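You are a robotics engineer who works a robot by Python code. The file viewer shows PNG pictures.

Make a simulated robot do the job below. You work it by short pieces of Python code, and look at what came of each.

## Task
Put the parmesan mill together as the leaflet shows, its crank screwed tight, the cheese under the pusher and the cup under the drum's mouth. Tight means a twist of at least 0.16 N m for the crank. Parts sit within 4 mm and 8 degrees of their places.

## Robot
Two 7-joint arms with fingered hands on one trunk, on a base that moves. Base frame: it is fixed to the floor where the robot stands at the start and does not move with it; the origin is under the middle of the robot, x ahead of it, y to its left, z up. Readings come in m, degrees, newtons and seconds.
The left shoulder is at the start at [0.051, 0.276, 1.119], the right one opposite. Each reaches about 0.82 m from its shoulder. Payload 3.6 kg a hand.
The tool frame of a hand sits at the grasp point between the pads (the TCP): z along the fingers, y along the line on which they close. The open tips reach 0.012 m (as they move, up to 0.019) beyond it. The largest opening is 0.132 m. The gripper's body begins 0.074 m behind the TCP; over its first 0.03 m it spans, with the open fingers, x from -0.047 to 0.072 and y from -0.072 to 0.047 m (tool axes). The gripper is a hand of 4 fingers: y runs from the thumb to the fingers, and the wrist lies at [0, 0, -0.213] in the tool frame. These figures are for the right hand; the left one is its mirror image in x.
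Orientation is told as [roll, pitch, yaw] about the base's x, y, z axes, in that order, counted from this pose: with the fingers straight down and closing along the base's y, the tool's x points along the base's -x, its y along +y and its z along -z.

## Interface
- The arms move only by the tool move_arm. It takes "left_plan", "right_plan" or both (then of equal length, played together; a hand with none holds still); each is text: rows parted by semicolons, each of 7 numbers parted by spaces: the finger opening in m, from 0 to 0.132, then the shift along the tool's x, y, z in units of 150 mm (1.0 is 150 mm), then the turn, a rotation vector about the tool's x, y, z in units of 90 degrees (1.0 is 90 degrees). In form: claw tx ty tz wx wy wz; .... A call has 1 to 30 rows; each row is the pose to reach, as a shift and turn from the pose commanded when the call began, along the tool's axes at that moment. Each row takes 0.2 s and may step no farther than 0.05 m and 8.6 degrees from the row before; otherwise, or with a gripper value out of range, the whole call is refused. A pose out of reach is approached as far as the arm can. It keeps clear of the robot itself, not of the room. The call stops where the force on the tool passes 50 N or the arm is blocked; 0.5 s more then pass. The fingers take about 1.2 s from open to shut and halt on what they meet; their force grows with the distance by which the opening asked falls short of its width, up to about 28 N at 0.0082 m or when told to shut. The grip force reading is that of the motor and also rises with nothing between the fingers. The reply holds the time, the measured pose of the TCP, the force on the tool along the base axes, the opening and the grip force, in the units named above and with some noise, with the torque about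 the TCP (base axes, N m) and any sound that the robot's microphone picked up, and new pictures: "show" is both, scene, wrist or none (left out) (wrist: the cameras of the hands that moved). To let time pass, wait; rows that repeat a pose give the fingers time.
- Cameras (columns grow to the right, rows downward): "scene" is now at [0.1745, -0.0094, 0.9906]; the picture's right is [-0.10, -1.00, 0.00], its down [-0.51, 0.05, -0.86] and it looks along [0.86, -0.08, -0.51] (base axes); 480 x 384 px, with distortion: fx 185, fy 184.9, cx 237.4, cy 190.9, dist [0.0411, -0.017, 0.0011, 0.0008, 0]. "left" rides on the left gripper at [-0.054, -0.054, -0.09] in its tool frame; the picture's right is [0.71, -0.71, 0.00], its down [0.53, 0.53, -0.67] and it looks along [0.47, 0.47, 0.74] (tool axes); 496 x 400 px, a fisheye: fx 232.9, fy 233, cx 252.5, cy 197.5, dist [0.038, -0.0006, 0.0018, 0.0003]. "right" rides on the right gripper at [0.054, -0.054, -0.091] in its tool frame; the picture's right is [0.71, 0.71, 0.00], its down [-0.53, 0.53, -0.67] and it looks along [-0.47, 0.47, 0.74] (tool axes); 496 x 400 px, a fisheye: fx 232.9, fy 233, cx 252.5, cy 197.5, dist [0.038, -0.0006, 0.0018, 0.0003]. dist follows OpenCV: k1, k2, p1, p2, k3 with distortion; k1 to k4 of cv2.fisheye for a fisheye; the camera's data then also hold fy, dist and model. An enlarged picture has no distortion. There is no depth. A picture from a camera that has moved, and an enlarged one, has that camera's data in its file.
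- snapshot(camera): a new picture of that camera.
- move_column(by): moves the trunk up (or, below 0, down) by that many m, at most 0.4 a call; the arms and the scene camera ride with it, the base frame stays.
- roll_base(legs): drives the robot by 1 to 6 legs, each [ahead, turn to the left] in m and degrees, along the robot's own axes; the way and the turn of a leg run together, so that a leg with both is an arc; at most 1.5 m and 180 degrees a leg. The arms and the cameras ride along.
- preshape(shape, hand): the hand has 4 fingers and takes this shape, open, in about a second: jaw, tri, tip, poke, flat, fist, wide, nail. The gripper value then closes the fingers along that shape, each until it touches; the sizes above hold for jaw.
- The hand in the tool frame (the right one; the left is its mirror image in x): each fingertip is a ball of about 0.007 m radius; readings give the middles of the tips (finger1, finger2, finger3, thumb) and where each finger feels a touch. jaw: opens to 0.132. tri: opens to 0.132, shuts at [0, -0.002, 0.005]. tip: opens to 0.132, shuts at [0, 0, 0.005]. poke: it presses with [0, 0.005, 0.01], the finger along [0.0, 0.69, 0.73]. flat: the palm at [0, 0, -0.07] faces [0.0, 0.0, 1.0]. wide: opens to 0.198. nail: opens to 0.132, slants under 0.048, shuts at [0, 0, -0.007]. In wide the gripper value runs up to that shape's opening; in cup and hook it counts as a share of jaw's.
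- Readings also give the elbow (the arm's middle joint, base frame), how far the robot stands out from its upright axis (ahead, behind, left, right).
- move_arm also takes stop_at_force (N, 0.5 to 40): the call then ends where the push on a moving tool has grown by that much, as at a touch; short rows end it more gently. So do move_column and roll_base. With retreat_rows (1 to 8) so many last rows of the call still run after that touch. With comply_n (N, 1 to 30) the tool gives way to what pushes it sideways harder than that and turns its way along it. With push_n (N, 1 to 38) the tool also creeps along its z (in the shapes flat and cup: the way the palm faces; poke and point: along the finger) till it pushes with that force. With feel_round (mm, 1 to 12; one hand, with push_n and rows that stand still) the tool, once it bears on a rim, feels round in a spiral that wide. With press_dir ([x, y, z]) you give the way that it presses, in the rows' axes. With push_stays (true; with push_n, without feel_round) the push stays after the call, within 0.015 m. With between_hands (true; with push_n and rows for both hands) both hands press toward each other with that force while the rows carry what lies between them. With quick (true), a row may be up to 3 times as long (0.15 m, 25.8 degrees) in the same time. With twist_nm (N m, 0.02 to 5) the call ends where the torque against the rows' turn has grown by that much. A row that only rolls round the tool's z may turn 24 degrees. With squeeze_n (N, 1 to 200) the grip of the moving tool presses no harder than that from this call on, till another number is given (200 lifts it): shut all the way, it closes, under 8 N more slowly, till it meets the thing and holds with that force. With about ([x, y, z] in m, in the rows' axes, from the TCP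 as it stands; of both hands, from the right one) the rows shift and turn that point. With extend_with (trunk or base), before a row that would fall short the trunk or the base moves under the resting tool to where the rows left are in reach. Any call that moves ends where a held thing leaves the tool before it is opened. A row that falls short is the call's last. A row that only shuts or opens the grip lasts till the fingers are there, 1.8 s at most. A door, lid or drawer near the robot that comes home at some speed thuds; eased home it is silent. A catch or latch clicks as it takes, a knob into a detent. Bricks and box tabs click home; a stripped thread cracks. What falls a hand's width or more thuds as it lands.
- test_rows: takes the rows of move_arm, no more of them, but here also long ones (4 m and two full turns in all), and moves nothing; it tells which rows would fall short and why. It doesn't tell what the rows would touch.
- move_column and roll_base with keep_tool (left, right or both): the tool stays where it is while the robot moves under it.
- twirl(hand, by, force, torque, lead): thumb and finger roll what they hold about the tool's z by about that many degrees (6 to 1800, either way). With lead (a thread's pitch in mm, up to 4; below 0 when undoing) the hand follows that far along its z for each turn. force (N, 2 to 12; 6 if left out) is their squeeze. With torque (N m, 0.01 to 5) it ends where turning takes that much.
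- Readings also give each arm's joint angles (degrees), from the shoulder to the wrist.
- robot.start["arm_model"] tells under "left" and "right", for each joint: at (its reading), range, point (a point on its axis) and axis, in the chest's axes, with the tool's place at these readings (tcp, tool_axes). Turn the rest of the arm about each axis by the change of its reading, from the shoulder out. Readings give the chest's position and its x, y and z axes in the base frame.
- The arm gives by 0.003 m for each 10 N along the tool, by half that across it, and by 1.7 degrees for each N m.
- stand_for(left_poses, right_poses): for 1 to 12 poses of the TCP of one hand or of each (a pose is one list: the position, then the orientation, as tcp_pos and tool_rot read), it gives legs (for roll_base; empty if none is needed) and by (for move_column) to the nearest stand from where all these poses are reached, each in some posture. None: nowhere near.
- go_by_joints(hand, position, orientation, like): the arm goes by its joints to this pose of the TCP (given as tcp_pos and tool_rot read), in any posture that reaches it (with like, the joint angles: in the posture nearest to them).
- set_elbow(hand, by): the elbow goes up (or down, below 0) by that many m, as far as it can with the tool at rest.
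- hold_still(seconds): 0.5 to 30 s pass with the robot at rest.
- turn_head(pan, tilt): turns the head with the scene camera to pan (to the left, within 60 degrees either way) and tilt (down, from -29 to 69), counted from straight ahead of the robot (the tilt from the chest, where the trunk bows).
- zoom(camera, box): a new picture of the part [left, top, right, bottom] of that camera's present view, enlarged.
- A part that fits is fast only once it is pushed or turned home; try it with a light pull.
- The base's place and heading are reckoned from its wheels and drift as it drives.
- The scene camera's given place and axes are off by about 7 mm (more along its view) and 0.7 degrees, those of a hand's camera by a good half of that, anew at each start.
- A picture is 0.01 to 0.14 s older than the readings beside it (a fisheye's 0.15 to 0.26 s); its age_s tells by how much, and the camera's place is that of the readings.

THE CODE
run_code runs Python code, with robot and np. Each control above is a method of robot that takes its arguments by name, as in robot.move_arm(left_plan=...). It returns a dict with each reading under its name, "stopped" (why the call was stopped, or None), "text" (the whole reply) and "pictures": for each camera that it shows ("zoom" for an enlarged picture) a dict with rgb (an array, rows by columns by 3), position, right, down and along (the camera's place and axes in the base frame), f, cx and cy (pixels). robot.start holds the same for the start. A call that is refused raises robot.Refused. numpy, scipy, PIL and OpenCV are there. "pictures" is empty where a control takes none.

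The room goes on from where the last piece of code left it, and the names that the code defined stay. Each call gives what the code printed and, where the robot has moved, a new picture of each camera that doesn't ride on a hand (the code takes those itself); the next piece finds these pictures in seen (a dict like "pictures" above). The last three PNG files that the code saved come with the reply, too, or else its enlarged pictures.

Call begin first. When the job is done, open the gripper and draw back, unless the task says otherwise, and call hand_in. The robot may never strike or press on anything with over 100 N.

Request:
begin()

```text
The code runs in /workdir/runs/start0.
time_s: 0.0
left_tcp_pos: [0.4538, 0.1829, 1.0454]
left_tool_rot: [0.0, 0.1, -0.1]
left_contact_force: [0.4, 0.4, 0.4]
left_wrist_torque: [0.0, 0.01, -0.01]
left_gripper_width: 0.1318
left_gripper_force: 0.1
left_shape: jaw
left_fingertips: [[-0.0734, 0.0, 0.0052], [0.0003, 0.072, 0.0049], [0.0733, -0.0003, 0.004], [-0.0003, -0.0727, 0.005]]
left_joint angles: [97.7, 56.0, -66.5, 98.7, -73.7, 100.0, -24.0]
left_elbow: [0.3124, 0.4292, 1.2005]
right_tcp_pos: [0.5303, -0.2878, 1.0169]
right_tool_rot: [0.0, 0.0, 0.1]
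right_contact_force: [0.4, 0.3, 0.6]
right_wrist_torque: [0.02, 0.0, 0.02]
right_gripper_width: 0.1322
right_gripper_force: 0.0
right_shape: jaw
right_fingertips: [[0.0727, 0.0003, 0.0048], [0.0, 0.072, 0.0046], [-0.0728, -0.0006, 0.0059], [0.0005, -0.0723, 0.0051]]
right_joint angles: [77.6, 51.9, -41.3, 81.3, 83.2, -115.2, -47.4]
right_elbow: [0.3165, -0.4437, 1.1134]
trunk travel left (down, up): [-0.375, 0.301]
robot x, y, heading: [-0.0004, 0.0007, 0.0]
stands out: [0.611, 0.25, 0.493, 0.521]
chest position: [0.0117, 0.0003, 1.0986]
chest axes: [[0.9987, 0.0, -0.0503], [0.0, 1.0, 0.0], [0.0503, 0.0, 0.9987]]
head pan, tilt: [-5.6, 30.6]
at 0 s; pictures: scene
```

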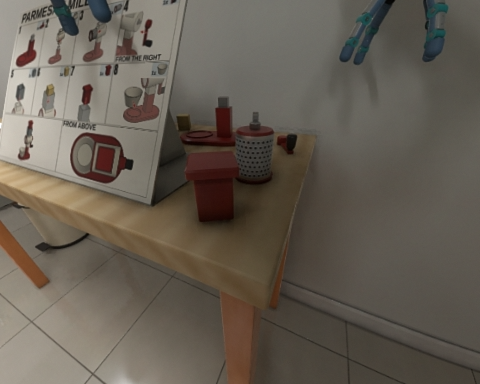

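```python
from PIL import Image
import cv2
def save(p,name,scale=1):
    im=Image.fromarray(p['rgb'])
    if scale!=1: im=im.resize((int(im.width*scale),int(im.height*scale)),Image.LANCZOS)
    im.save(name)
print(robot.start.keys())
print(robot.start['arm_model'])
r=robot.turn_head(pan=25,tilt=22)
print(r['text'])
p=r['pictures']['scene']
print({k:v for k,v in p.items() if k!='rgb'})
save(p,'a.png',2)
```

```text
dict_keys(['stopped', 'text', 'time_s', 'left_tcp_pos', 'left_tool_rot', 'left_contact_force', 'left_wrist_torque', 'left_gripper_width', 'left_gripper_force', 'left_shape', 'left_fingertips', 'left_joint angles', 'left_elbow', 'right_tcp_pos', 'right_tool_rot', 'right_contact_force', 'right_wrist_torque', 'right_gripper_width', 'right_gripper_force', 'right_shape', 'right_fingertips', 'right_joint angles', 'right_elbow', 'trunk travel left (down, up)', 'robot x, y, heading', 'stands out', 'chest position', 'chest axes', 'head pan, tilt', 'pictures', 'arm_model'])
{'left': {'at': [97.7, 55.96, -66.48, 98.73, -73.72, 100.05, -24.04], 'range': [[-66.0, 170.0], [-23.0, 147.0], [-147.0, 147.0], [2.0, 144.0], [-164.0, 164.0], [-115.0, 115.0], [-172.0, 172.0]], 'point': [[0.0188, 0.2146, 0.0015], [0.0387, 0.2759, 0.0233], [0.111, 0.329, 0.05], [0.2946, 0.4289, 0.1194], [0.3553, 0.3588, 0.1466], [0.4321, 0.1827, 0.1847], [0.4349, 0.1827, 0.1298]], 'axis': [[0.0003, -0.9553, -0.2955], [-0.1351, -0.2928, 0.9466], [-0.7723, -0.5674, -0.2857], [0.3715, -0.0386, -0.9276], [-0.3922, 0.8991, -0.1944], [0.912, 0.4077, 0.046], [-0.0504, -0.0001, 0.9987]], 'slides': [False, False, False, False, False, False, False], 'tcp': [0.4429, 0.1827, -0.0279], 'tool_axes': [[-0.9987, -0.0004, -0.0504], [-0.0004, 1.0, 0.0], [0.0504, 0.0001, -0.9987]]}, 'right': {'at': [77.56, 51.86, -41.27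, 81.28, 83.19, -115.21, -47.42], 'range': [[-66.0, 170.0], [-23.0, 147.0], [-147.0, 147.0], [2.0, 144.0], [-164.0, 164.0], [-115.0, 115.0], [-172.0, 172.0]], 'point': [[0.0188, -0.2146, 0.0015], [0.0384, -0.2779, 0.0166], [0.1136, -0.3337, 0.0165], [0.3043, -0.4431, 0.03], [0.3845, -0.407, 0.0702], [0.5105, -0.287, 0.1601], [0.5133, -0.287, 0.1052]], 'axis': [[-0.0003, -0.9553, 0.2955], [-0.2144, -0.2886, -0.9331], [0.8031, -0.5958, -0.0003], [-0.2764, -0.373, 0.8857], [0.6435, 0.6127, 0.4589], [0.676, -0.7361, 0.0348], [0.0507, -0.0007, -0.9987]], 'slides': [False, False, False, False, False, False, False], 'tcp': [0.5213, -0.2871, -0.0525], 'tool_axes': [[-0.9987, -0.0004, -0.0507], [-0.0003, 1.0, -0.0007], [0.0507, -0.0007, -0.9987]]}}
time_s: 1.4
left_tcp_pos: [0.4539, 0.183, 1.0456]
left_tool_rot: [0.0, 0.1, -0.1]
left_contact_force: [-0.7, 0.1, -0.7]
left_wrist_torque: [0.0, 0.0, -0.01]
left_gripper_width: 0.1318
left_gripper_force: 0.0
left_shape: jaw
left_fingertips: [[-0.0734, 0.0, 0.0052], [0.0003, 0.072, 0.0049], [0.0733, -0.0003, 0.004], [-0.0003, -0.0727, 0.005]]
left_joint angles: [97.7, 55.9, -66.5, 98.6, -73.7, 100.1, -24.1]
left_elbow: [0.3124, 0.4292, 1.2005]
right_tcp_pos: [0.5303, -0.288, 1.0167]
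right_tool_rot: [0.0, 0.1, 0.1]
right_contact_force: [0.5, -0.8, 0.3]
right_wrist_torque: [-0.01, 0.01, 0.02]
right_gripper_width: 0.1322
right_gripper_force: 0.1
right_shape: jaw
right_fingertips: [[0.0727, 0.0003, 0.0048], [0.0, 0.072, 0.0046], [-0.0728, -0.0006, 0.0059], [0.0005, -0.0723, 0.0051]]
right_joint angles: [77.6, 51.8, -41.3, 81.2, 83.2, -115.2, -47.5]
right_elbow: [0.3165, -0.4437, 1.1134]
trunk travel left (down, up): [-0.375, 0.301]
robot x, y, heading: [-0.0004, 0.0007, 0.0]
stands out: [0.611, 0.25, 0.493, 0.52]
chest position: [0.0117, 0.0003, 1.0986]
chest axes: [[0.9987, 0.0, -0.0503], [0.0, 1.0, 0.0], [0.0503, 0.0, 0.9987]]
head pan, tilt: [24.9, 21.9]
{'position': array([0.1688, 0.0422, 1.0056]), 'right': array([ 4.209e-01, -9.071e-01, -5.000e-04]), 'down': array([-0.3395, -0.1571, -0.9274]), 'along': array([ 0.8411,  0.3905, -0.3741]), 'f': 185.0, 'cx': 237.4, 'cy': 190.9, 'fy': 184.9, 'dist': array([ 0.0411, -0.017 ,  0.0011,  0.0008,  0.    ]), 'model': 'radial', 'age_s': 0.022}
at 1 s; pictures: scene, a.png
```

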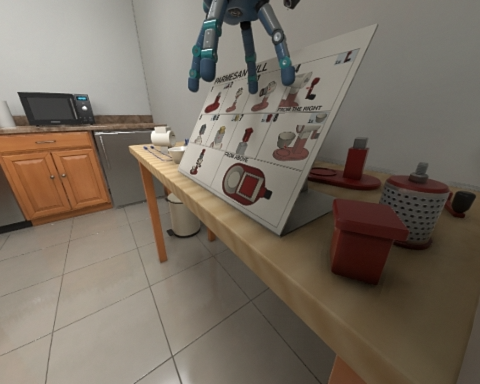

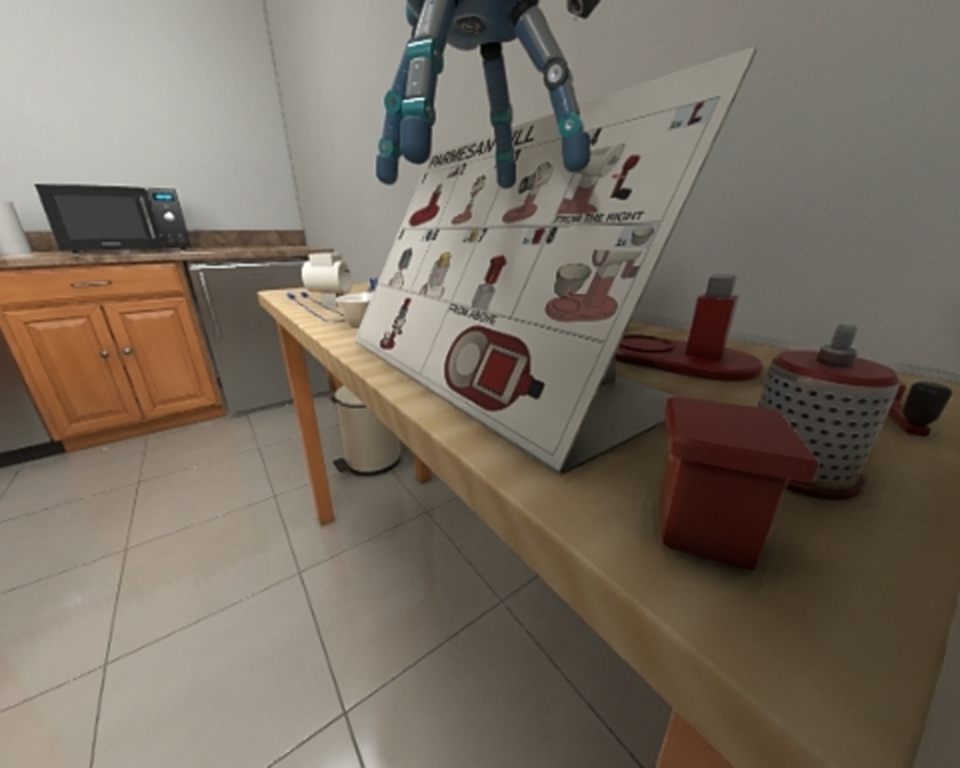

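```python
from scipy.spatial.transform import Rotation as Rot
def ray(p,u,v):
    K=np.array([[p['f'],0,p['cx']],[0,p.get('fy',p['f']),p['cy']],[0,0,1.]])
    pt=np.array([[[u,v]]],float)
    d=p.get('dist',None)
    if d is None or len(d)==0: xy=np.array([(u-p['cx'])/p['f'],(v-p['cy'])/K[1,1]])
    elif p.get('model')=='fisheye': xy=cv2.fisheye.undistortPoints(pt,K,np.array(d[:4],float)).ravel()
    else: xy=cv2.undistortPointsIter(pt,K,np.array(d,float),None,None,(3,100,1e-9)).ravel()
    r=xy[0]*np.array(p['right'])+xy[1]*np.array(p['down'])+np.array(p['along'])
    return np.array(p['position']),r/np.linalg.norm(r)
def onz(p,u,v,z):
    o,d=ray(p,u,v); return o+d*(z-o[2])/d[2]
def proj(p,P):
    P=np.atleast_2d(np.array(P,float))-np.array(p['position'])
    c=np.stack([P@p['right'],P@p['down'],P@p['along']],1)
    K=np.array([[p['f'],0,p['cx']],[0,p.get('fy',p['f']),p['cy']],[0,0,1.]])
    d=p.get('dist',None)
    if d is None or len(d)==0: return np.stack([c[:,0]/c[:,2]*K[0,0]+K[0,2],c[:,1]/c[:,2]*K[1,1]+K[1,2]],1)
    if p.get('model')=='fisheye':
        return cv2.fisheye.projectPoints(c.reshape(-1,1,3),np.zeros(3),np.zeros(3),K,np.array(d[:4],float))[0].reshape(-1,2)
    return cv2.projectPoints(c.reshape(-1,1,3),np.zeros(3),np.zeros(3),K,np.array(d,float))[0].reshape(-1,2)
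def tri(obs):
    A=np.zeros((3,3));b=np.zeros(3);rs=[]
    for p,u,v in obs:
        o,d=ray(p,u,v);M=np.eye(3)-np.outer(d,d);A+=M;b+=M@o;rs.append((o,d))
    X=np.linalg.solve(A,b)
    return X,[float(np.linalg.norm(np.cross(X-o,d))) for o,d in rs]
p_start=robot.start['pictures']['scene']; p_25=p
r=robot.turn_head(pan=15,tilt=18)
z=robot.zoom('scene',[140,30,380,260])
print(z['text'])
pz=z['pictures']['zoom']
print({k:v for k,v in pz.items() if k!='rgb'},pz['rgb'].shape)
```

```text
Traceback (most recent call last):
  File "code2", line 31, in <module>
    z=robot.zoom('scene',[140,30,380,260])
TypeError: Robot.__getattr__.<locals>.call() takes 0 positional arguments but 2 were given
at 2 s; pictures: scene
```

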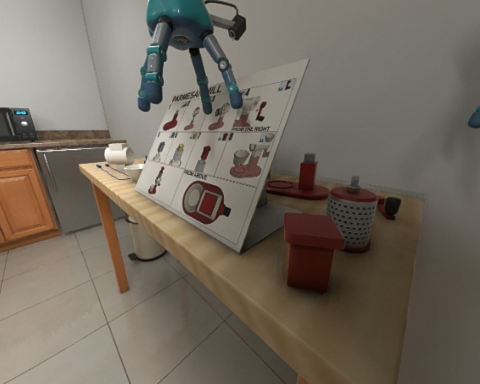

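```python
p_15=seen['scene']
wl0=robot.snapshot(camera='left')['pictures']['left']; save(wl0,'wl.png',2)
wr0=robot.snapshot(camera='right')['pictures']['right']; save(wr0,'wr.png',2)
r=robot.move_column(by=0.25)
print(r['text'])
r=robot.turn_head(pan=20,tilt=40)
p_up=r['pictures']['scene']; save(p_up,'a.png',2)
```

```text
time_s: 6.2
left_tcp_pos: [0.4547, 0.1817, 1.2955]
left_tool_rot: [0.0, 0.1, -0.1]
left_contact_force: [0.6, 0.1, -0.4]
left_wrist_torque: [-0.03, 0.01, -0.03]
left_gripper_width: 0.1318
left_gripper_force: 0.0
left_shape: jaw
left_fingertips: [[-0.0734, 0.0, 0.0052], [0.0003, 0.072, 0.0049], [0.0733, -0.0003, 0.004], [-0.0003, -0.0727, 0.005]]
left_joint angles: [89.6, 51.5, -58.5, 95.7, -78.7, 105.7, -24.5]
left_elbow: [0.3115, 0.4209, 1.4296]
right_tcp_pos: [0.5309, -0.2875, 1.2655]
right_tool_rot: [0.0, 0.1, 0.1]
right_contact_force: [-0.3, -0.6, -0.4]
right_wrist_torque: [-0.01, -0.02, -0.01]
right_gripper_width: 0.1322
right_gripper_force: 0.1
right_shape: jaw
right_fingertips: [[0.0727, 0.0003, 0.0048], [0.0, 0.072, 0.0046], [-0.0728, -0.0006, 0.0059], [0.0005, -0.0723, 0.0051]]
right_joint angles: [75.6, 49.3, -41.3, 77.7, 81.2, -115.3, -49.7]
right_elbow: [0.3095, -0.4339, 1.3603]
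trunk travel left (down, up): [-0.625, 0.051]
robot x, y, heading: [-0.0004, 0.0007, 0.0]
stands out: [0.611, 0.25, 0.49, 0.512]
chest position: [0.0026, -0.0004, 1.3467]
chest axes: [[1.0, 0.0, -0.002], [0.0, 1.0, 0.0], [0.002, 0.0, 1.0]]
head pan, tilt: [15.0, 18.0]
at 7 s; pictures: scene, wl.png, wr.png, a.png
```

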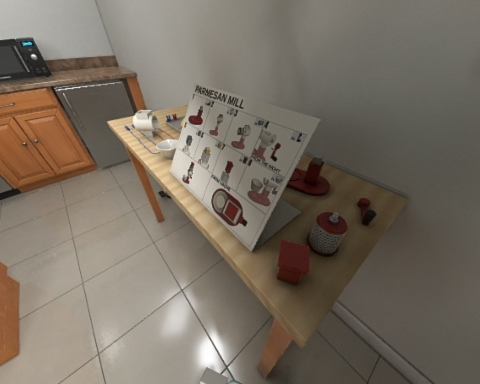

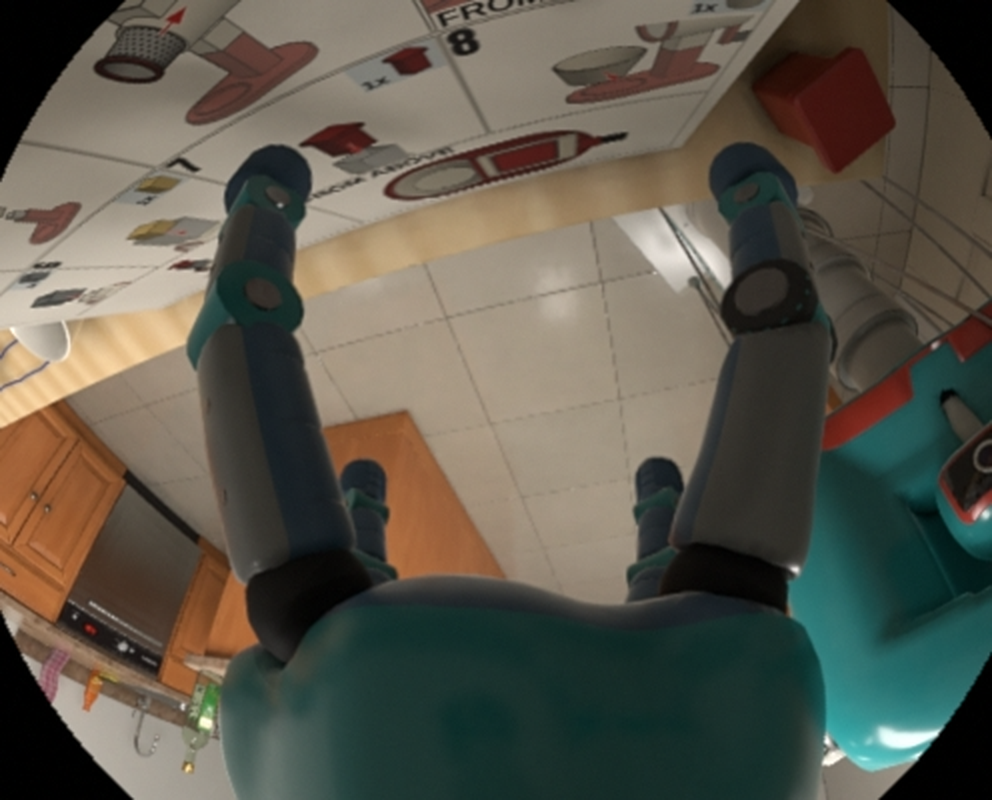

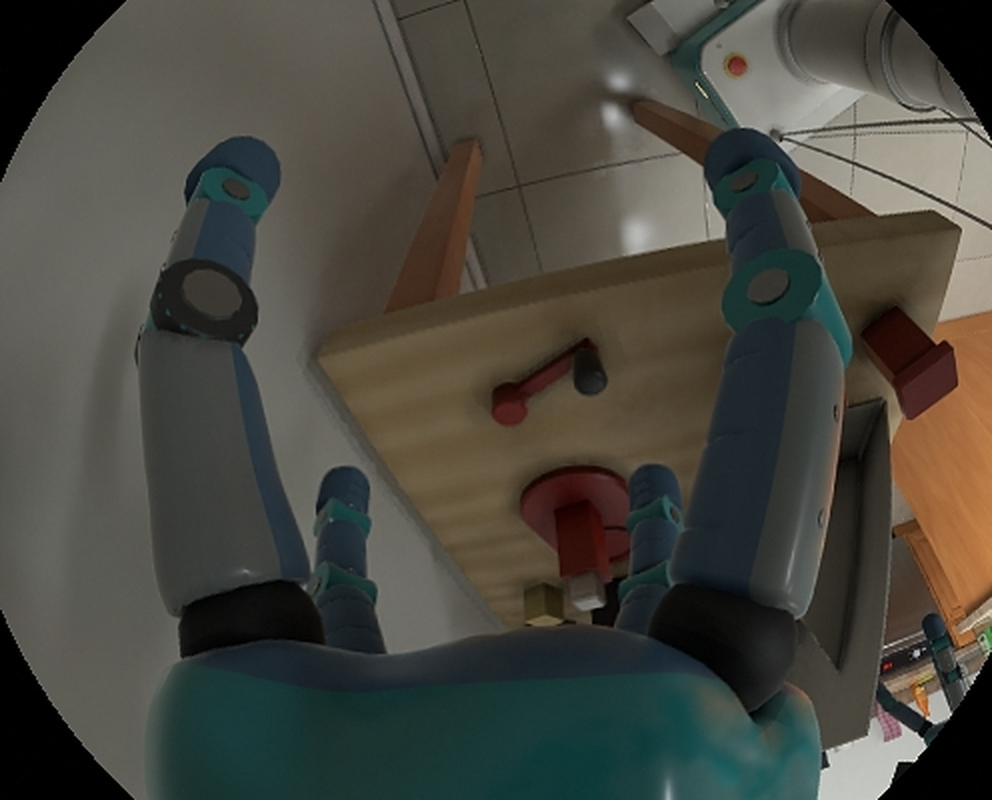

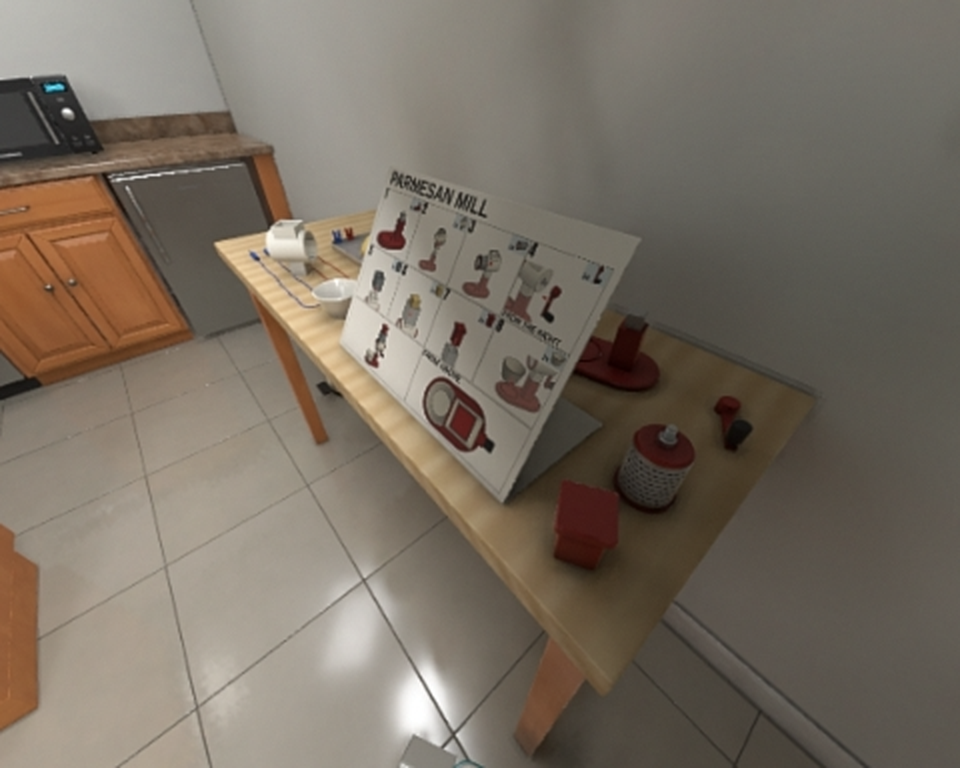

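```python
def zoom(cam,box,name=None):
    z=robot.zoom(camera=cam,box=[int(b) for b in box])['pictures']['zoom']
    if name: save(z,name)
    return z
z1=zoom('scene',[180,80,260,160],'z1.png')
z2=zoom('scene',[235,105,320,190],'z2.png')
z3=zoom('scene',[165,125,245,205],'z3.png')
print(z1['rgb'].shape,{k:v for k,v in z1.items() if k!='rgb'})
# table corners
print(tri([(p_up,605/2,692/2),(p_start,268,290)]))
print(tri([(p_up,817/2,395/2),(p_start,316,137),(p_15,423,199)]))
print(tri([(p_up,503/2,502/2),(p_start,152,205),(p_15,240,253)]))
print(tri([(p_up,215/2,243/2),(p_15,79,164)]))
```

```text
(384, 480, 3) {'position': array([0.162 , 0.0313, 1.2284]), 'right': array([ 3.431e-01, -9.393e-01, -4.000e-04]), 'down': array([-0.6056, -0.2209, -0.7645]), 'along': array([ 0.718 ,  0.2625, -0.6447]), 'f': 899.6, 'cx': 324.1, 'cy': 533.7, 'age_s': 0.038}
(array([ 0.26782246, -0.04439287,  0.83298094]), [0.0008567229942440367, 0.0008567229942440365])
(array([ 0.74823042, -0.31708237,  0.83697459]), [0.002780329739297182, 0.0023737705447975186, 0.0035123241614056777])
(array([0.39697165, 0.08404917, 0.84327539]), [0.0018331233479573711, 0.003422047246527141, 0.002116551776459635])
(array([0.925235  , 1.10684123, 0.83667692]), [4.1952675760278356e-05, 4.1952675760292905e-05])
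at 7 s; pictures: z1.png, z2.png, z3.png
```

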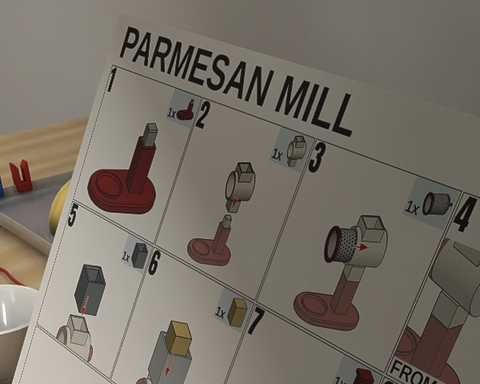

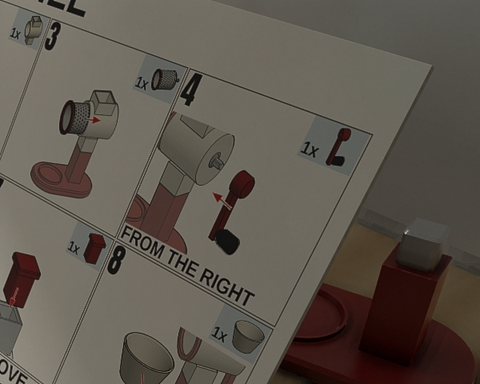

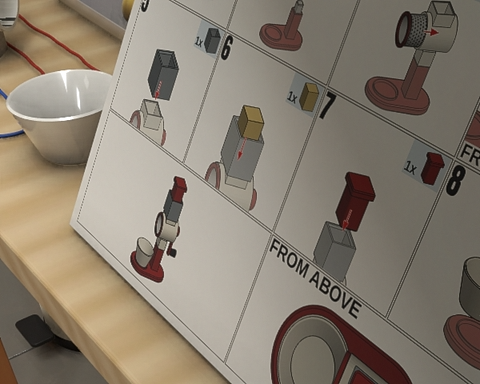

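```python
z4=zoom('scene',[230,160,300,225],'z4.png')
r=robot.turn_head(pan=60,tilt=45)
p_l=r['pictures']['scene']; save(p_l,'a.png',2)
r=robot.turn_head(pan=-50,tilt=45)
p_r=r['pictures']['scene']; save(p_r,'b.png',2)
```

```text
at 11 s; pictures: scene, z4.png, a.png, b.png
```

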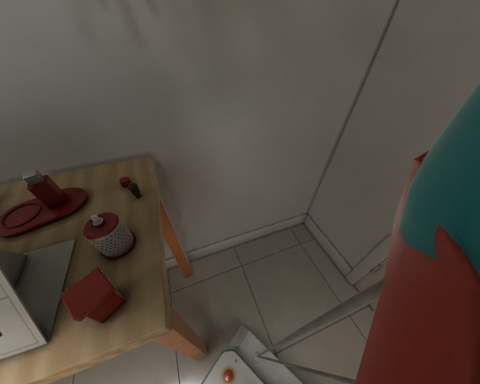

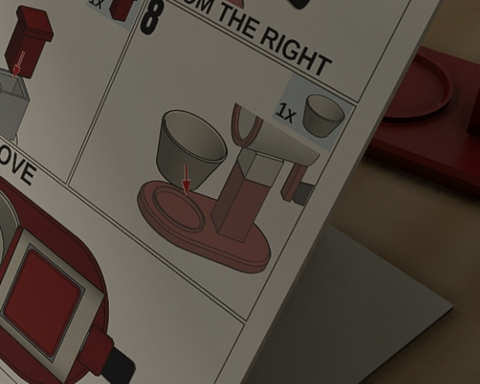

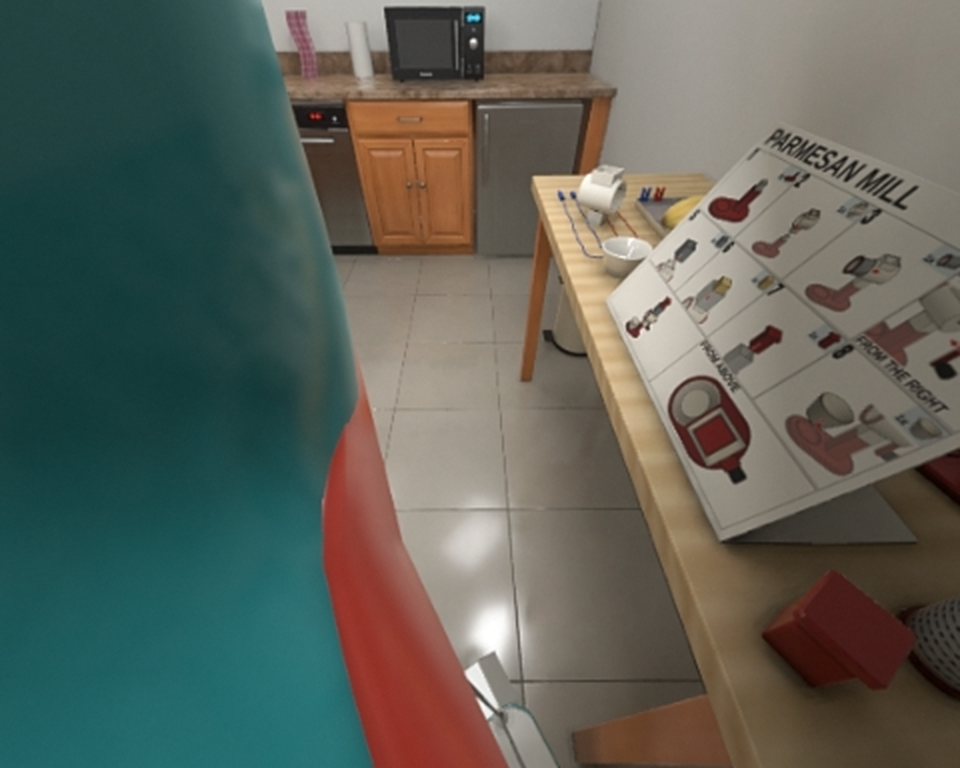

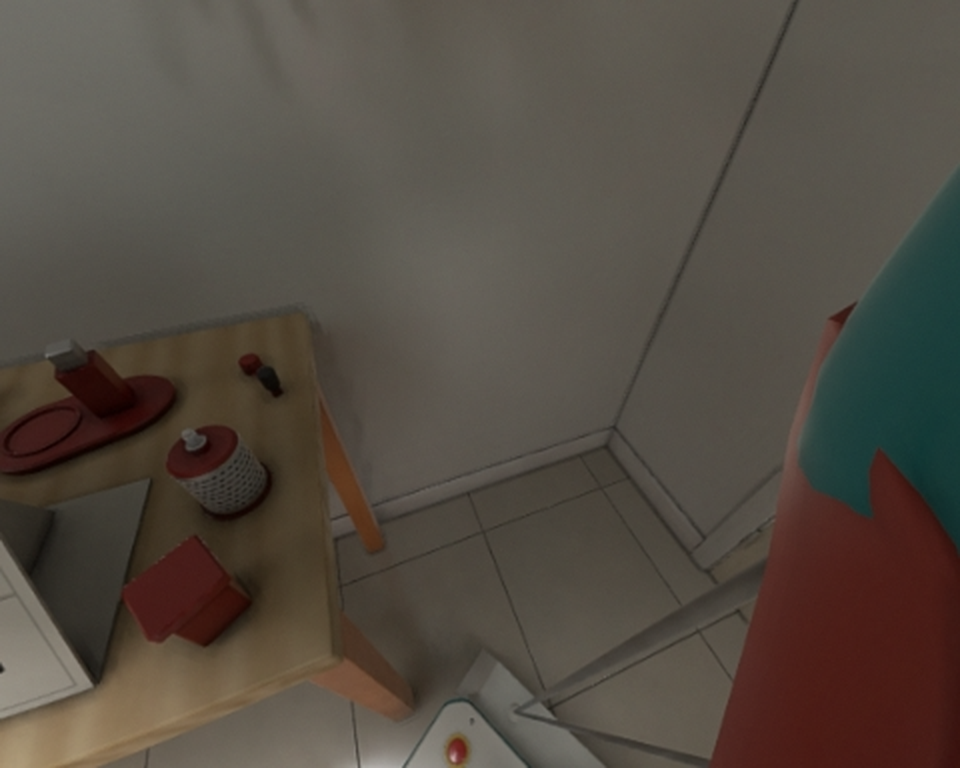

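```python
A0=np.array([0.268,-0.044,0]); th0=np.radians(-29.7)
def toT(P):
    P=np.array(P)-A0; c,s=np.cos(th0),np.sin(th0)
    return np.array([c*P[0]+s*P[1],-s*P[0]+c*P[1],P[2]]).round(3)
print('robot',toT([0,0,0]))
print('room corner',toT(onz(p_r,612/2,445/2,0)),toT(onz(p_r,700/2,570/2,0)))
print('leg FR',toT(onz(p_r,400/2,715/2,0)),'leg BR',toT(onz(p_r,375/2,550/2,0)),'leg FL',toT(onz(p_l,526/2,380/2,0)))
print('island',toT(onz(p_up,38/2,710/2,0)),toT(onz(p_up,38/2,565/2,0)),toT(onz(p_up,14/2,535/2,0)))
print('kitchen',toT(onz(p_l,420/2,253/2,0)))
print('base wheel',toT(onz(p_l,495/2,653/2,0.1)),onz(p_l,495/2,653/2,0.1),onz(p_r,484/2,652/2,0.1))
print('island wl',toT(onz(wl0,408/2,412/2,0)),toT(onz(wl0,500/2,575/2,0)),toT(onz(wl0,325/2,430/2,0)))
H=0.836
for n,(u,v) in dict(pusher=(577,553),drum=(645,490),crank=(730,420),post=(622,365),cup=(337,312),housing=(298,273),leafR=(503,502),leafL=(340,345),leafback=(603,425)).items():
    print(n,toT(onz(p_up,u/2,v/2,H)))
print('leaf top R',toT(tri([(p_up,641/2,238/2),(p_15,309,58),(p_25,377,24)])[0]))
print('leaf top L',toT(tri([(p_up,391/2,167/2),(p_l,780/2,123/2)])[0]))
```

```text
robot [-0.255 -0.095  0.   ]
room corner [ 0.517 -0.896  0.   ] [ 0.038 -0.873 -0.   ]
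leg FR [0.028 0.057 0.   ] leg BR [0.436 0.051 0.   ] leg FL [0.059 1.258 0.   ]
island [-0.844  0.862  0.   ] [-0.845  1.338  0.   ] [-0.912  1.526  0.   ]
kitchen [-0.561  2.543  0.   ]
base wheel [-0.139  0.211  0.1  ] [0.25234434 0.20817111 0.1       ] [ 0.23282937 -0.22157841  0.1       ]
island wl [-0.855  0.881  0.   ] [-2.123  0.91   0.   ] [-0.86   1.227  0.   ]
pusher [0.072 0.085 0.836]
drum [0.197 0.08  0.836]
crank [0.397 0.065 0.836]
post [0.394 0.238 0.836]
cup [0.097 0.73  0.836]
housing [0.107 0.975 0.836]
leafR [0.054 0.178 0.836]
leafL [0.049 0.611 0.836]
leafback [0.249 0.176 0.836]
leaf top R [0.194 0.171 1.114]
leaf top L [0.169 0.551 1.12 ]
at 11 s; pictures: none, as the robot has not moved
```

```python
r=robot.turn_head(pan=-12,tilt=45)
p_a=r['pictures']['scene']
def zoomP(cam,p,P,half=40,name=None):
    u,v=proj(p,P)[0]
    return zoom(cam,[u-half,v-half*0.8,u+half,v+half*0.8],name)
def fromT(P):
    c,s=np.cos(th0),np.sin(th0)
    return np.array([c*P[0]-s*P[1],s*P[0]+c*P[1],P[2]])+A0
za1=zoomP('scene',p_a,fromT([0.39,0.27,0.88]),45,'z1.png')
za2=zoomP('scene',p_a,fromT([0.39,0.06,0.85]),40,'z2.png')
za3=zoomP('scene',p_a,fromT([0.21,0.08,0.89]),42,'z3.png')
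```

```text
at 13 s; pictures: scene, z1.png, z2.png, z3.png
```

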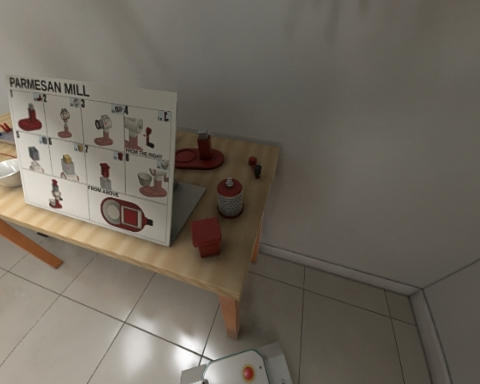

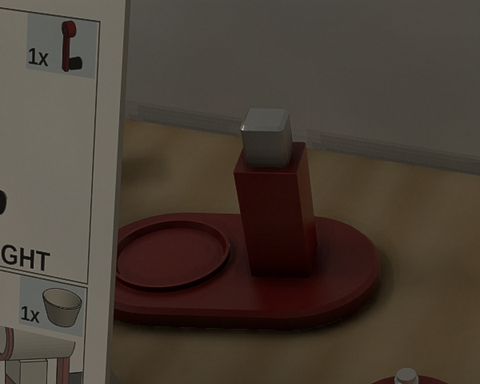

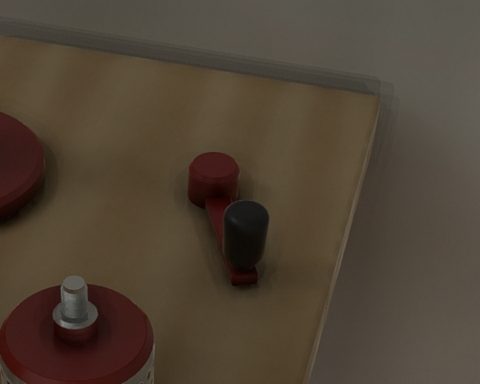

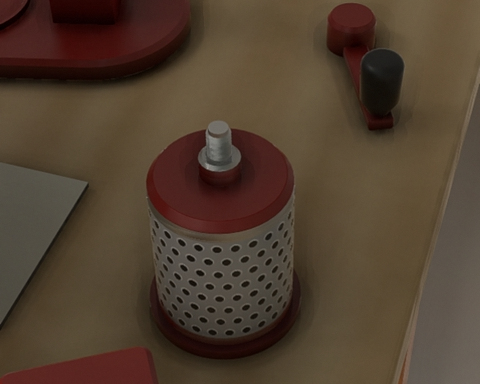

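```python
def st(r,keys=('left','right')):
    s=f"t={r['time_s']} stopped={r['stopped']} base={r.get('robot x, y, heading')}"
    for k in keys:
        if k+'_tcp_pos' in r:
            s+=f"\n {k}: pos={r[k+'_tcp_pos']} rot={r[k+'_tool_rot']} F={r[k+'_contact_force']} T={r[k+'_wrist_torque']} w={r[k+'_gripper_width']} gf={r[k+'_gripper_force']} q={r[k+'_joint angles']}"
    print(s)
r=robot.roll_base(legs=[[-0.17,0],[0,60.3],[0.6,0],[0,-90]])
print(r['text'])
r=robot.turn_head(pan=0,tilt=30)
p_b=r['pictures']['scene']; save(p_b,'a.png',2)
```

```text
time_s: 24.4
left_tcp_pos: [0.6309, 0.5283, 1.2951]
left_tool_rot: [0.0, 0.2, -28.3]
left_contact_force: [-0.2, 0.0, -0.3]
left_wrist_torque: [-0.01, 0.0, 0.02]
left_gripper_width: 0.1318
left_gripper_force: 0.1
left_shape: jaw
left_fingertips: [[-0.0734, 0.0, 0.0052], [0.0003, 0.072, 0.0049], [0.0733, -0.0003, 0.004], [-0.0003, -0.0727, 0.005]]
left_joint angles: [89.7, 51.3, -58.5, 95.6, -78.7, 105.7, -24.4]
left_elbow: [0.6189, 0.8078, 1.428]
right_tcp_pos: [0.475, 0.0758, 1.2677]
right_tool_rot: [0.0, 0.0, -28.3]
right_contact_force: [-0.4, 0.1, 0.7]
right_wrist_torque: [0.02, -0.01, -0.01]
right_gripper_width: 0.1323
right_gripper_force: 0.0
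right_shape: jaw
right_fingertips: [[0.0727, 0.0003, 0.0048], [0.0, 0.072, 0.0046], [-0.0728, -0.0006, 0.0059], [0.0005, -0.0723, 0.0051]]
right_joint angles: [75.6, 49.4, -41.2, 77.6, 81.2, -115.4, -49.9]
right_elbow: [0.2087, 0.0491, 1.3623]
trunk travel left (down, up): [-0.625, 0.051]
robot x, y, heading: [0.1441, 0.5801, -28.2]
stands out: [0.611, 0.258, 0.49, 0.513]
chest position: [0.1462, 0.5823, 1.3472]
chest axes: [[0.8802, -0.4745, -0.0018], [0.4745, 0.8802, -0.0001], [0.0017, -0.0008, 1.0]]
head pan, tilt: [-11.9, 45.0]
at 26 s; pictures: scene, a.png
```

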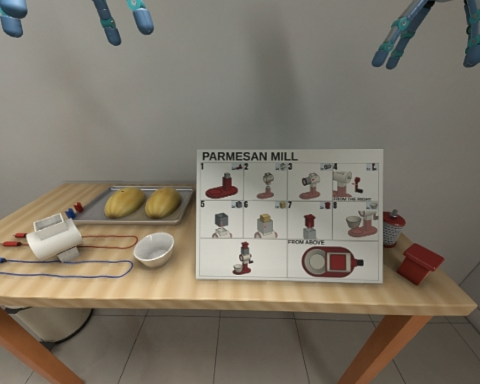

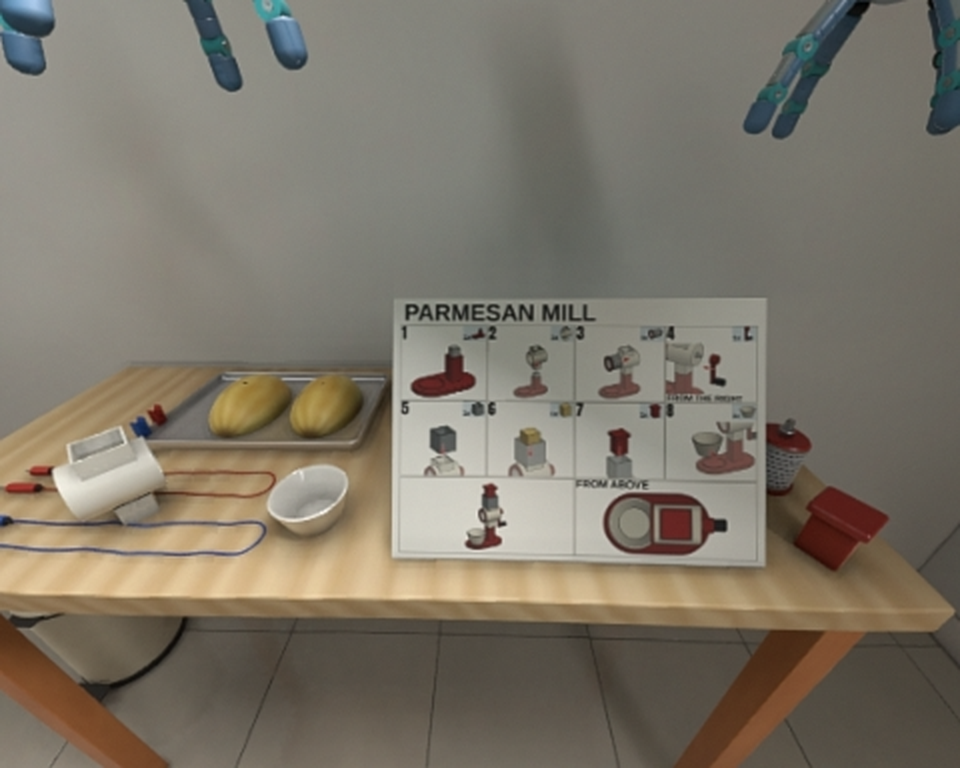

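```python
def mont(ps,name,cols=2,scale=1.0,gain=1.0):
    ims=[np.clip(q['rgb'].astype(float)*gain,0,255).astype(np.uint8) for q in ps]
    h=max(i.shape[0] for i in ims); w=max(i.shape[1] for i in ims)
    rows=(len(ims)+cols-1)//cols
    M=np.zeros((rows*h,cols*w,3),np.uint8)
    for k,i in enumerate(ims): M[(k//cols)*h:(k//cols)*h+i.shape[0],(k%cols)*w:(k%cols)*w+i.shape[1]]=i
    im=Image.fromarray(M)
    if scale!=1: im=im.resize((int(im.width*scale),int(im.height*scale)),Image.LANCZOS)
    im.save(name)
zs=[zoom('scene',[x-30,y-24,x+30,y+24]) for x,y in [(222,182),(266,182),(310,182),(356,182)]]
mont(zs,'z1.png',gain=1.3)
zs=[zoom('scene',[x-30,y-24,x+30,y+24]) for x,y in [(222,220),(266,220),(310,220),(356,220)]]
mont(zs,'z2.png',gain=1.3)
zs=[zoom('scene',[x-h,y-h*.8,x+h,y+h*.8]) for x,y,h in [(244,258,30),(333,260,45),(55,238,40),(154,250,35)]]
mont(zs,'z3.png',gain=1.2)
```

```text
at 26 s; pictures: z1.png, z2.png, z3.png
```

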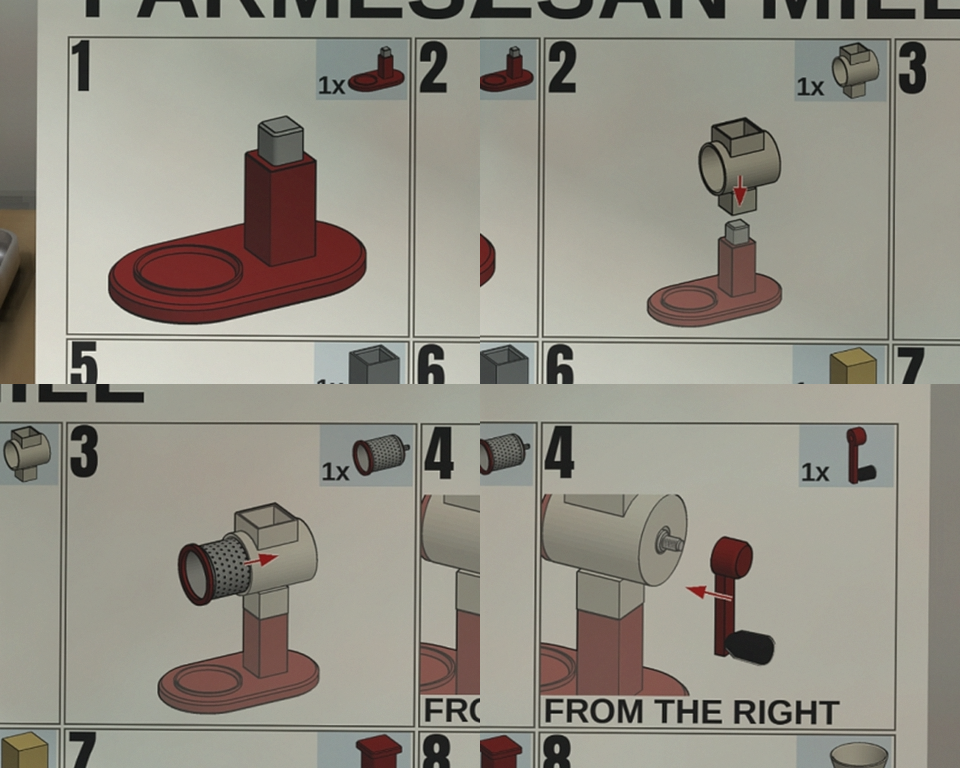

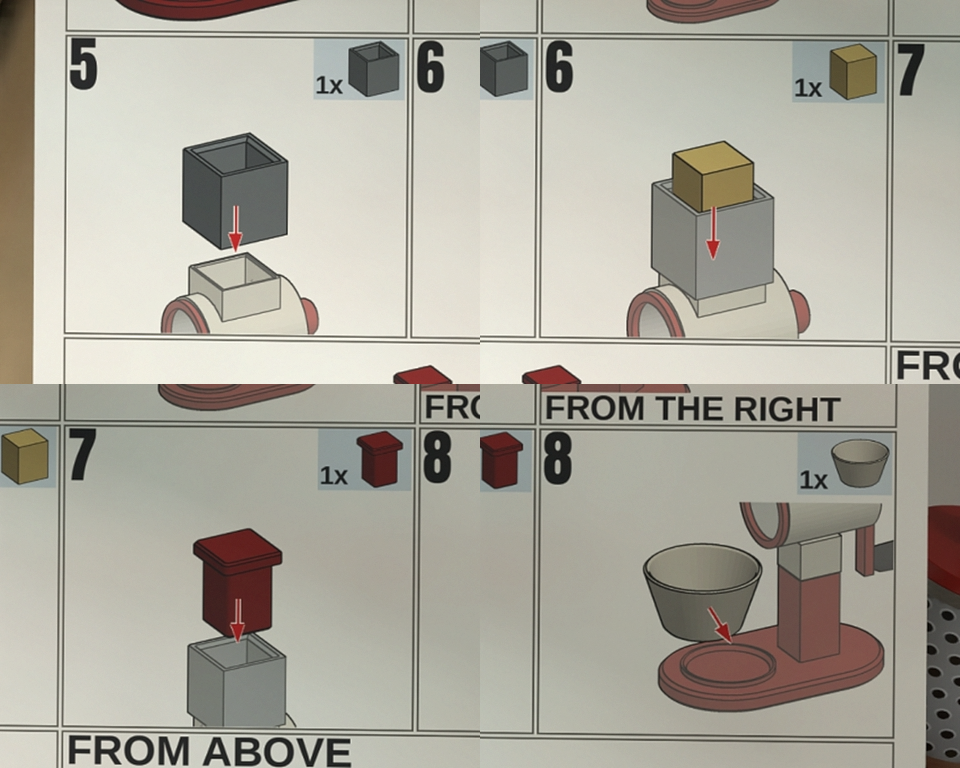

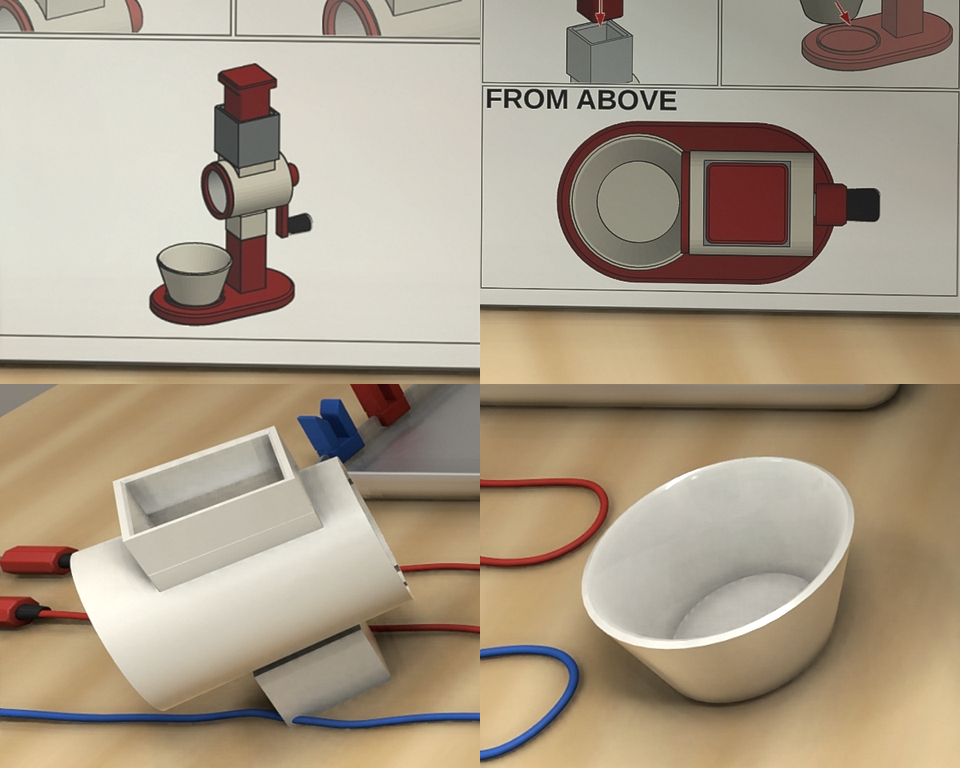

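```python
R0=np.diag([-1.,1,-1])
def Rof(rpy): return Rot.from_euler('xyz',rpy,degrees=True).as_matrix()@R0
def rpyof(R): return Rot.from_matrix(R@R0.T).as_euler('xyz',degrees=True)
S={}
def upd(r):
    for k,v in r.items():
        if k not in('pictures','text'): S[k]=v
    return r
upd(r)
def cur(h): return np.array(S[h+'_tcp_pos'],float),Rof(S[h+'_tool_rot'])
def rowstr(w,p0,Rc,p,R):
    t=Rc.T@(np.array(p)-p0)/0.15; rv=Rot.from_matrix(Rc.T@R).as_rotvec()/(np.pi/2)
    return ' '.join(f'{x:.5f}' for x in [w,*t,*rv])
def interp(p0,Rc,p1,R1,step,ang,nmin=1):
    rv=Rot.from_matrix(Rc.T@R1).as_rotvec()
    n=max(nmin,int(np.ceil(np.linalg.norm(p1-p0)/step)),int(np.ceil(np.degrees(np.linalg.norm(rv))/ang)))
    return [(p0+(p1-p0)*k/n,Rc@Rot.from_rotvec(rv*k/n).as_matrix()) for k in range(1,n+1)]
W={'left':0.132,'right':0.132}
def goto(h,p=None,R=None,w=None,step=0.03,ang=6,hold=0,quiet=False,**kw):
    p0,Rc=cur(h)
    p1=p0 if p is None else np.array(p,float); R1=Rc if R is None else R
    if w is not None: W[h]=w
    path=interp(p0,Rc,p1,R1,step,ang)+[(p1,R1)]*hold
    while path:
        seg,path=path[:30],path[30:]
        p0,Rc=cur(h)
        r=upd(getattr(robot,'move_arm')(**{h+'_plan':'; '.join(rowstr(W[h],p0,Rc,a,b) for a,b in seg)},**kw))
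        if r['stopped']: break
    if not quiet: st(r,(h,))
    return r
def test(h,p,R):
    p0,Rc=cur(h)
    path=interp(p0,Rc,np.array(p,float),R,0.05,10)
    r=robot.test_rows(**{h+'_plan':'; '.join(rowstr(W[h],p0,Rc,a,b) for a,b in path)})
    print(r['text']); return r
def snap(c,name=None,scale=2):
    r=robot.snapshot(camera=c); p=r['pictures'][c]
    if name: save(p,name,scale)
    return p
# table edge from this view
print(toT(onz(p_b,952/2,608/2,H)), toT(onz(p_b,130/2,364/2,H)), toT(onz(p_b,2/2,592/2,H)))
print('leaf',toT(onz(p_b,392/2,561/2,0.84)),toT(onz(p_b,765/2,567/2,0.84)))
print(toT([*S['robot x, y, heading'][:2],0]))
print(robot.snapshot(camera='left').keys())
```

```text
[-0.007 -0.015  0.836] [0.531 1.317 0.836] [-0.011  1.016  0.836]
leaf [0.031 0.591 0.84 ] [0.035 0.158 0.84 ]
[-0.417  0.481  0.   ]
dict_keys(['stopped', 'text', 'taken', 'pictures'])
at 26 s; pictures: none, as the robot has not moved
```

```python
AM=robot.start['arm_model']
def fk_chest(h,q):
    m=AM[h]; pts=np.array(m['point'],float); ax=np.array(m['axis'],float); ax/=np.linalg.norm(ax,axis=1)[:,None]
    R=np.eye(3); t=np.zeros(3); out=[]; axs=[]
    for i in range(7):
        out.append(R@pts[i]+t); axs.append(R@ax[i])
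        Ri=Rot.from_rotvec(ax[i]*np.radians(q[i]-m['at'][i])).as_matrix()
        t=R@(pts[i]-Ri@pts[i])+t; R=R@Ri
    return R@np.array(m['tcp'])+t, R@np.array(m['tool_axes']).T, np.array(out), np.array(axs)
def chest(): return np.array(S['chest position']),np.array(S['chest axes']).T
def fk(h,q,ch=None):
    c,C=chest() if ch is None else ch
    p,R,o,a=fk_chest(h,q); return C@p+c,C@R,o@C.T+c
print(np.array(S['chest axes']))
for h in('left','right'):
    p,R,o=fk(h,S[h+'_joint angles']); print(p,rpyof(R),S[h+'_tcp_pos'],S[h+'_tool_rot'],o[3],S[h+'_elbow'])
```

```text
[[ 8.80e-01 -4.75e-01 -1.50e-03]
 [ 4.75e-01  8.80e-01  1.00e-04]
 [ 1.30e-03 -8.00e-04  1.00e+00]]
[0.62845689 0.52712454 1.29698206] [ 2.02990454e-02 -1.75480543e-02 -2.83331504e+01] [0.6294, 0.5273, 1.2964] [0.0, 0.2, -28.3] [0.61918911 0.8041737  1.42647502] [0.6214, 0.8057, 1.4266]
[0.47351889 0.07797    1.26886297] [-2.31041740e-02  3.87371038e-02 -2.83260295e+01] [0.4758, 0.0765, 1.267] [0.0, 0.0, -28.3] [0.211145   0.05227138 1.3623954 ] [0.2119, 0.0544, 1.3639]
at 26 s; pictures: none, as the robot has not moved
```

```python
A0=A0+fromT([-0.008,-0.018,0])-fromT([0,0,0])
def RzT(): return Rot.from_euler('z',th0).as_matrix()
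def RT(z,y):
    z=np.array(z,float);z/=np.linalg.norm(z);y=np.array(y,float);y=y-z*(y@z);y/=np.linalg.norm(y)
    return RzT()@np.stack([np.cross(y,z),y,z],1)
def Rdown(yawT): return RzT()@Rof([0,0,yawT])
r=upd(robot.roll_base(legs=[[0.12,0]])); st(r)
print(toT(cur('left')[0]),toT(cur('right')[0]))
pL=fromT([0.24,0.62,1.25]); 
test('left',pL,Rdown(0)); test('left',pL,Rdown(45)); test('left',pL,Rdown(-45))
```

```text
t=27.4 stopped=None base=[0.2522, 0.5239, -28.4]
 left: pos=[0.7367, 0.468, 1.2963] rot=[0.0, 0.2, -28.3] F=[0.4, 1.0, 0.8] T=[0.02, 0.01, 0.03] w=0.1318 gf=0.0 q=[89.7, 51.3, -58.5, 95.7, -78.7, 105.7, -24.3]
 right: pos=[0.5811, 0.0178, 1.2684] rot=[0.0, -0.1, -28.3] F=[-0.6, -0.2, -0.6] T=[0.0, -0.01, -0.01] w=0.1323 gf=0.0 q=[75.6, 49.4, -41.2, 77.7, 81.2, -115.4, -49.8]
[0.161 0.695 1.296] [0.249 0.227 1.268]
every row is in reach
left fingertips at the last pose, as now bent (base frame): [[0.83, 0.328, 1.246], [0.803, 0.427, 1.246], [0.704, 0.4, 1.246], [0.731, 0.3, 1.246]]
every row is in reach
left fingertips at the last pose, as now bent (base frame): [[0.837, 0.383, 1.246], [0.748, 0.434, 1.246], [0.697, 0.345, 1.246], [0.786, 0.293, 1.246]]
every row is in reach
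left fingertips at the last pose, as now bent (base frame): [[0.786, 0.293, 1.246], [0.837, 0.383, 1.246], [0.748, 0.434, 1.246], [0.697, 0.345, 1.246]]
at 27 s; pictures: scene
```

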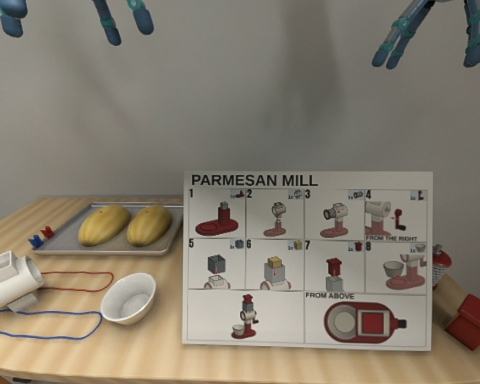

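```python
goto('right',fromT([0.28,0.22,1.22]),Rdown(15))
w1=snap('right','wr.png')
```

```text
t=29.1 stopped=None base=[0.2522, 0.5239, -28.4]
 right: pos=[0.6045, -0.003, 1.2197] rot=[0.0, 0.3, -14.6] F=[-0.1, 0.8, 0.4] T=[-0.01, 0.02, 0.01] w=0.1323 gf=0.0 q=[77.4, 49.6, -54.5, 69.9, 84.1, -103.2, -69.1]
at 29 s; pictures: scene, wr.png
```

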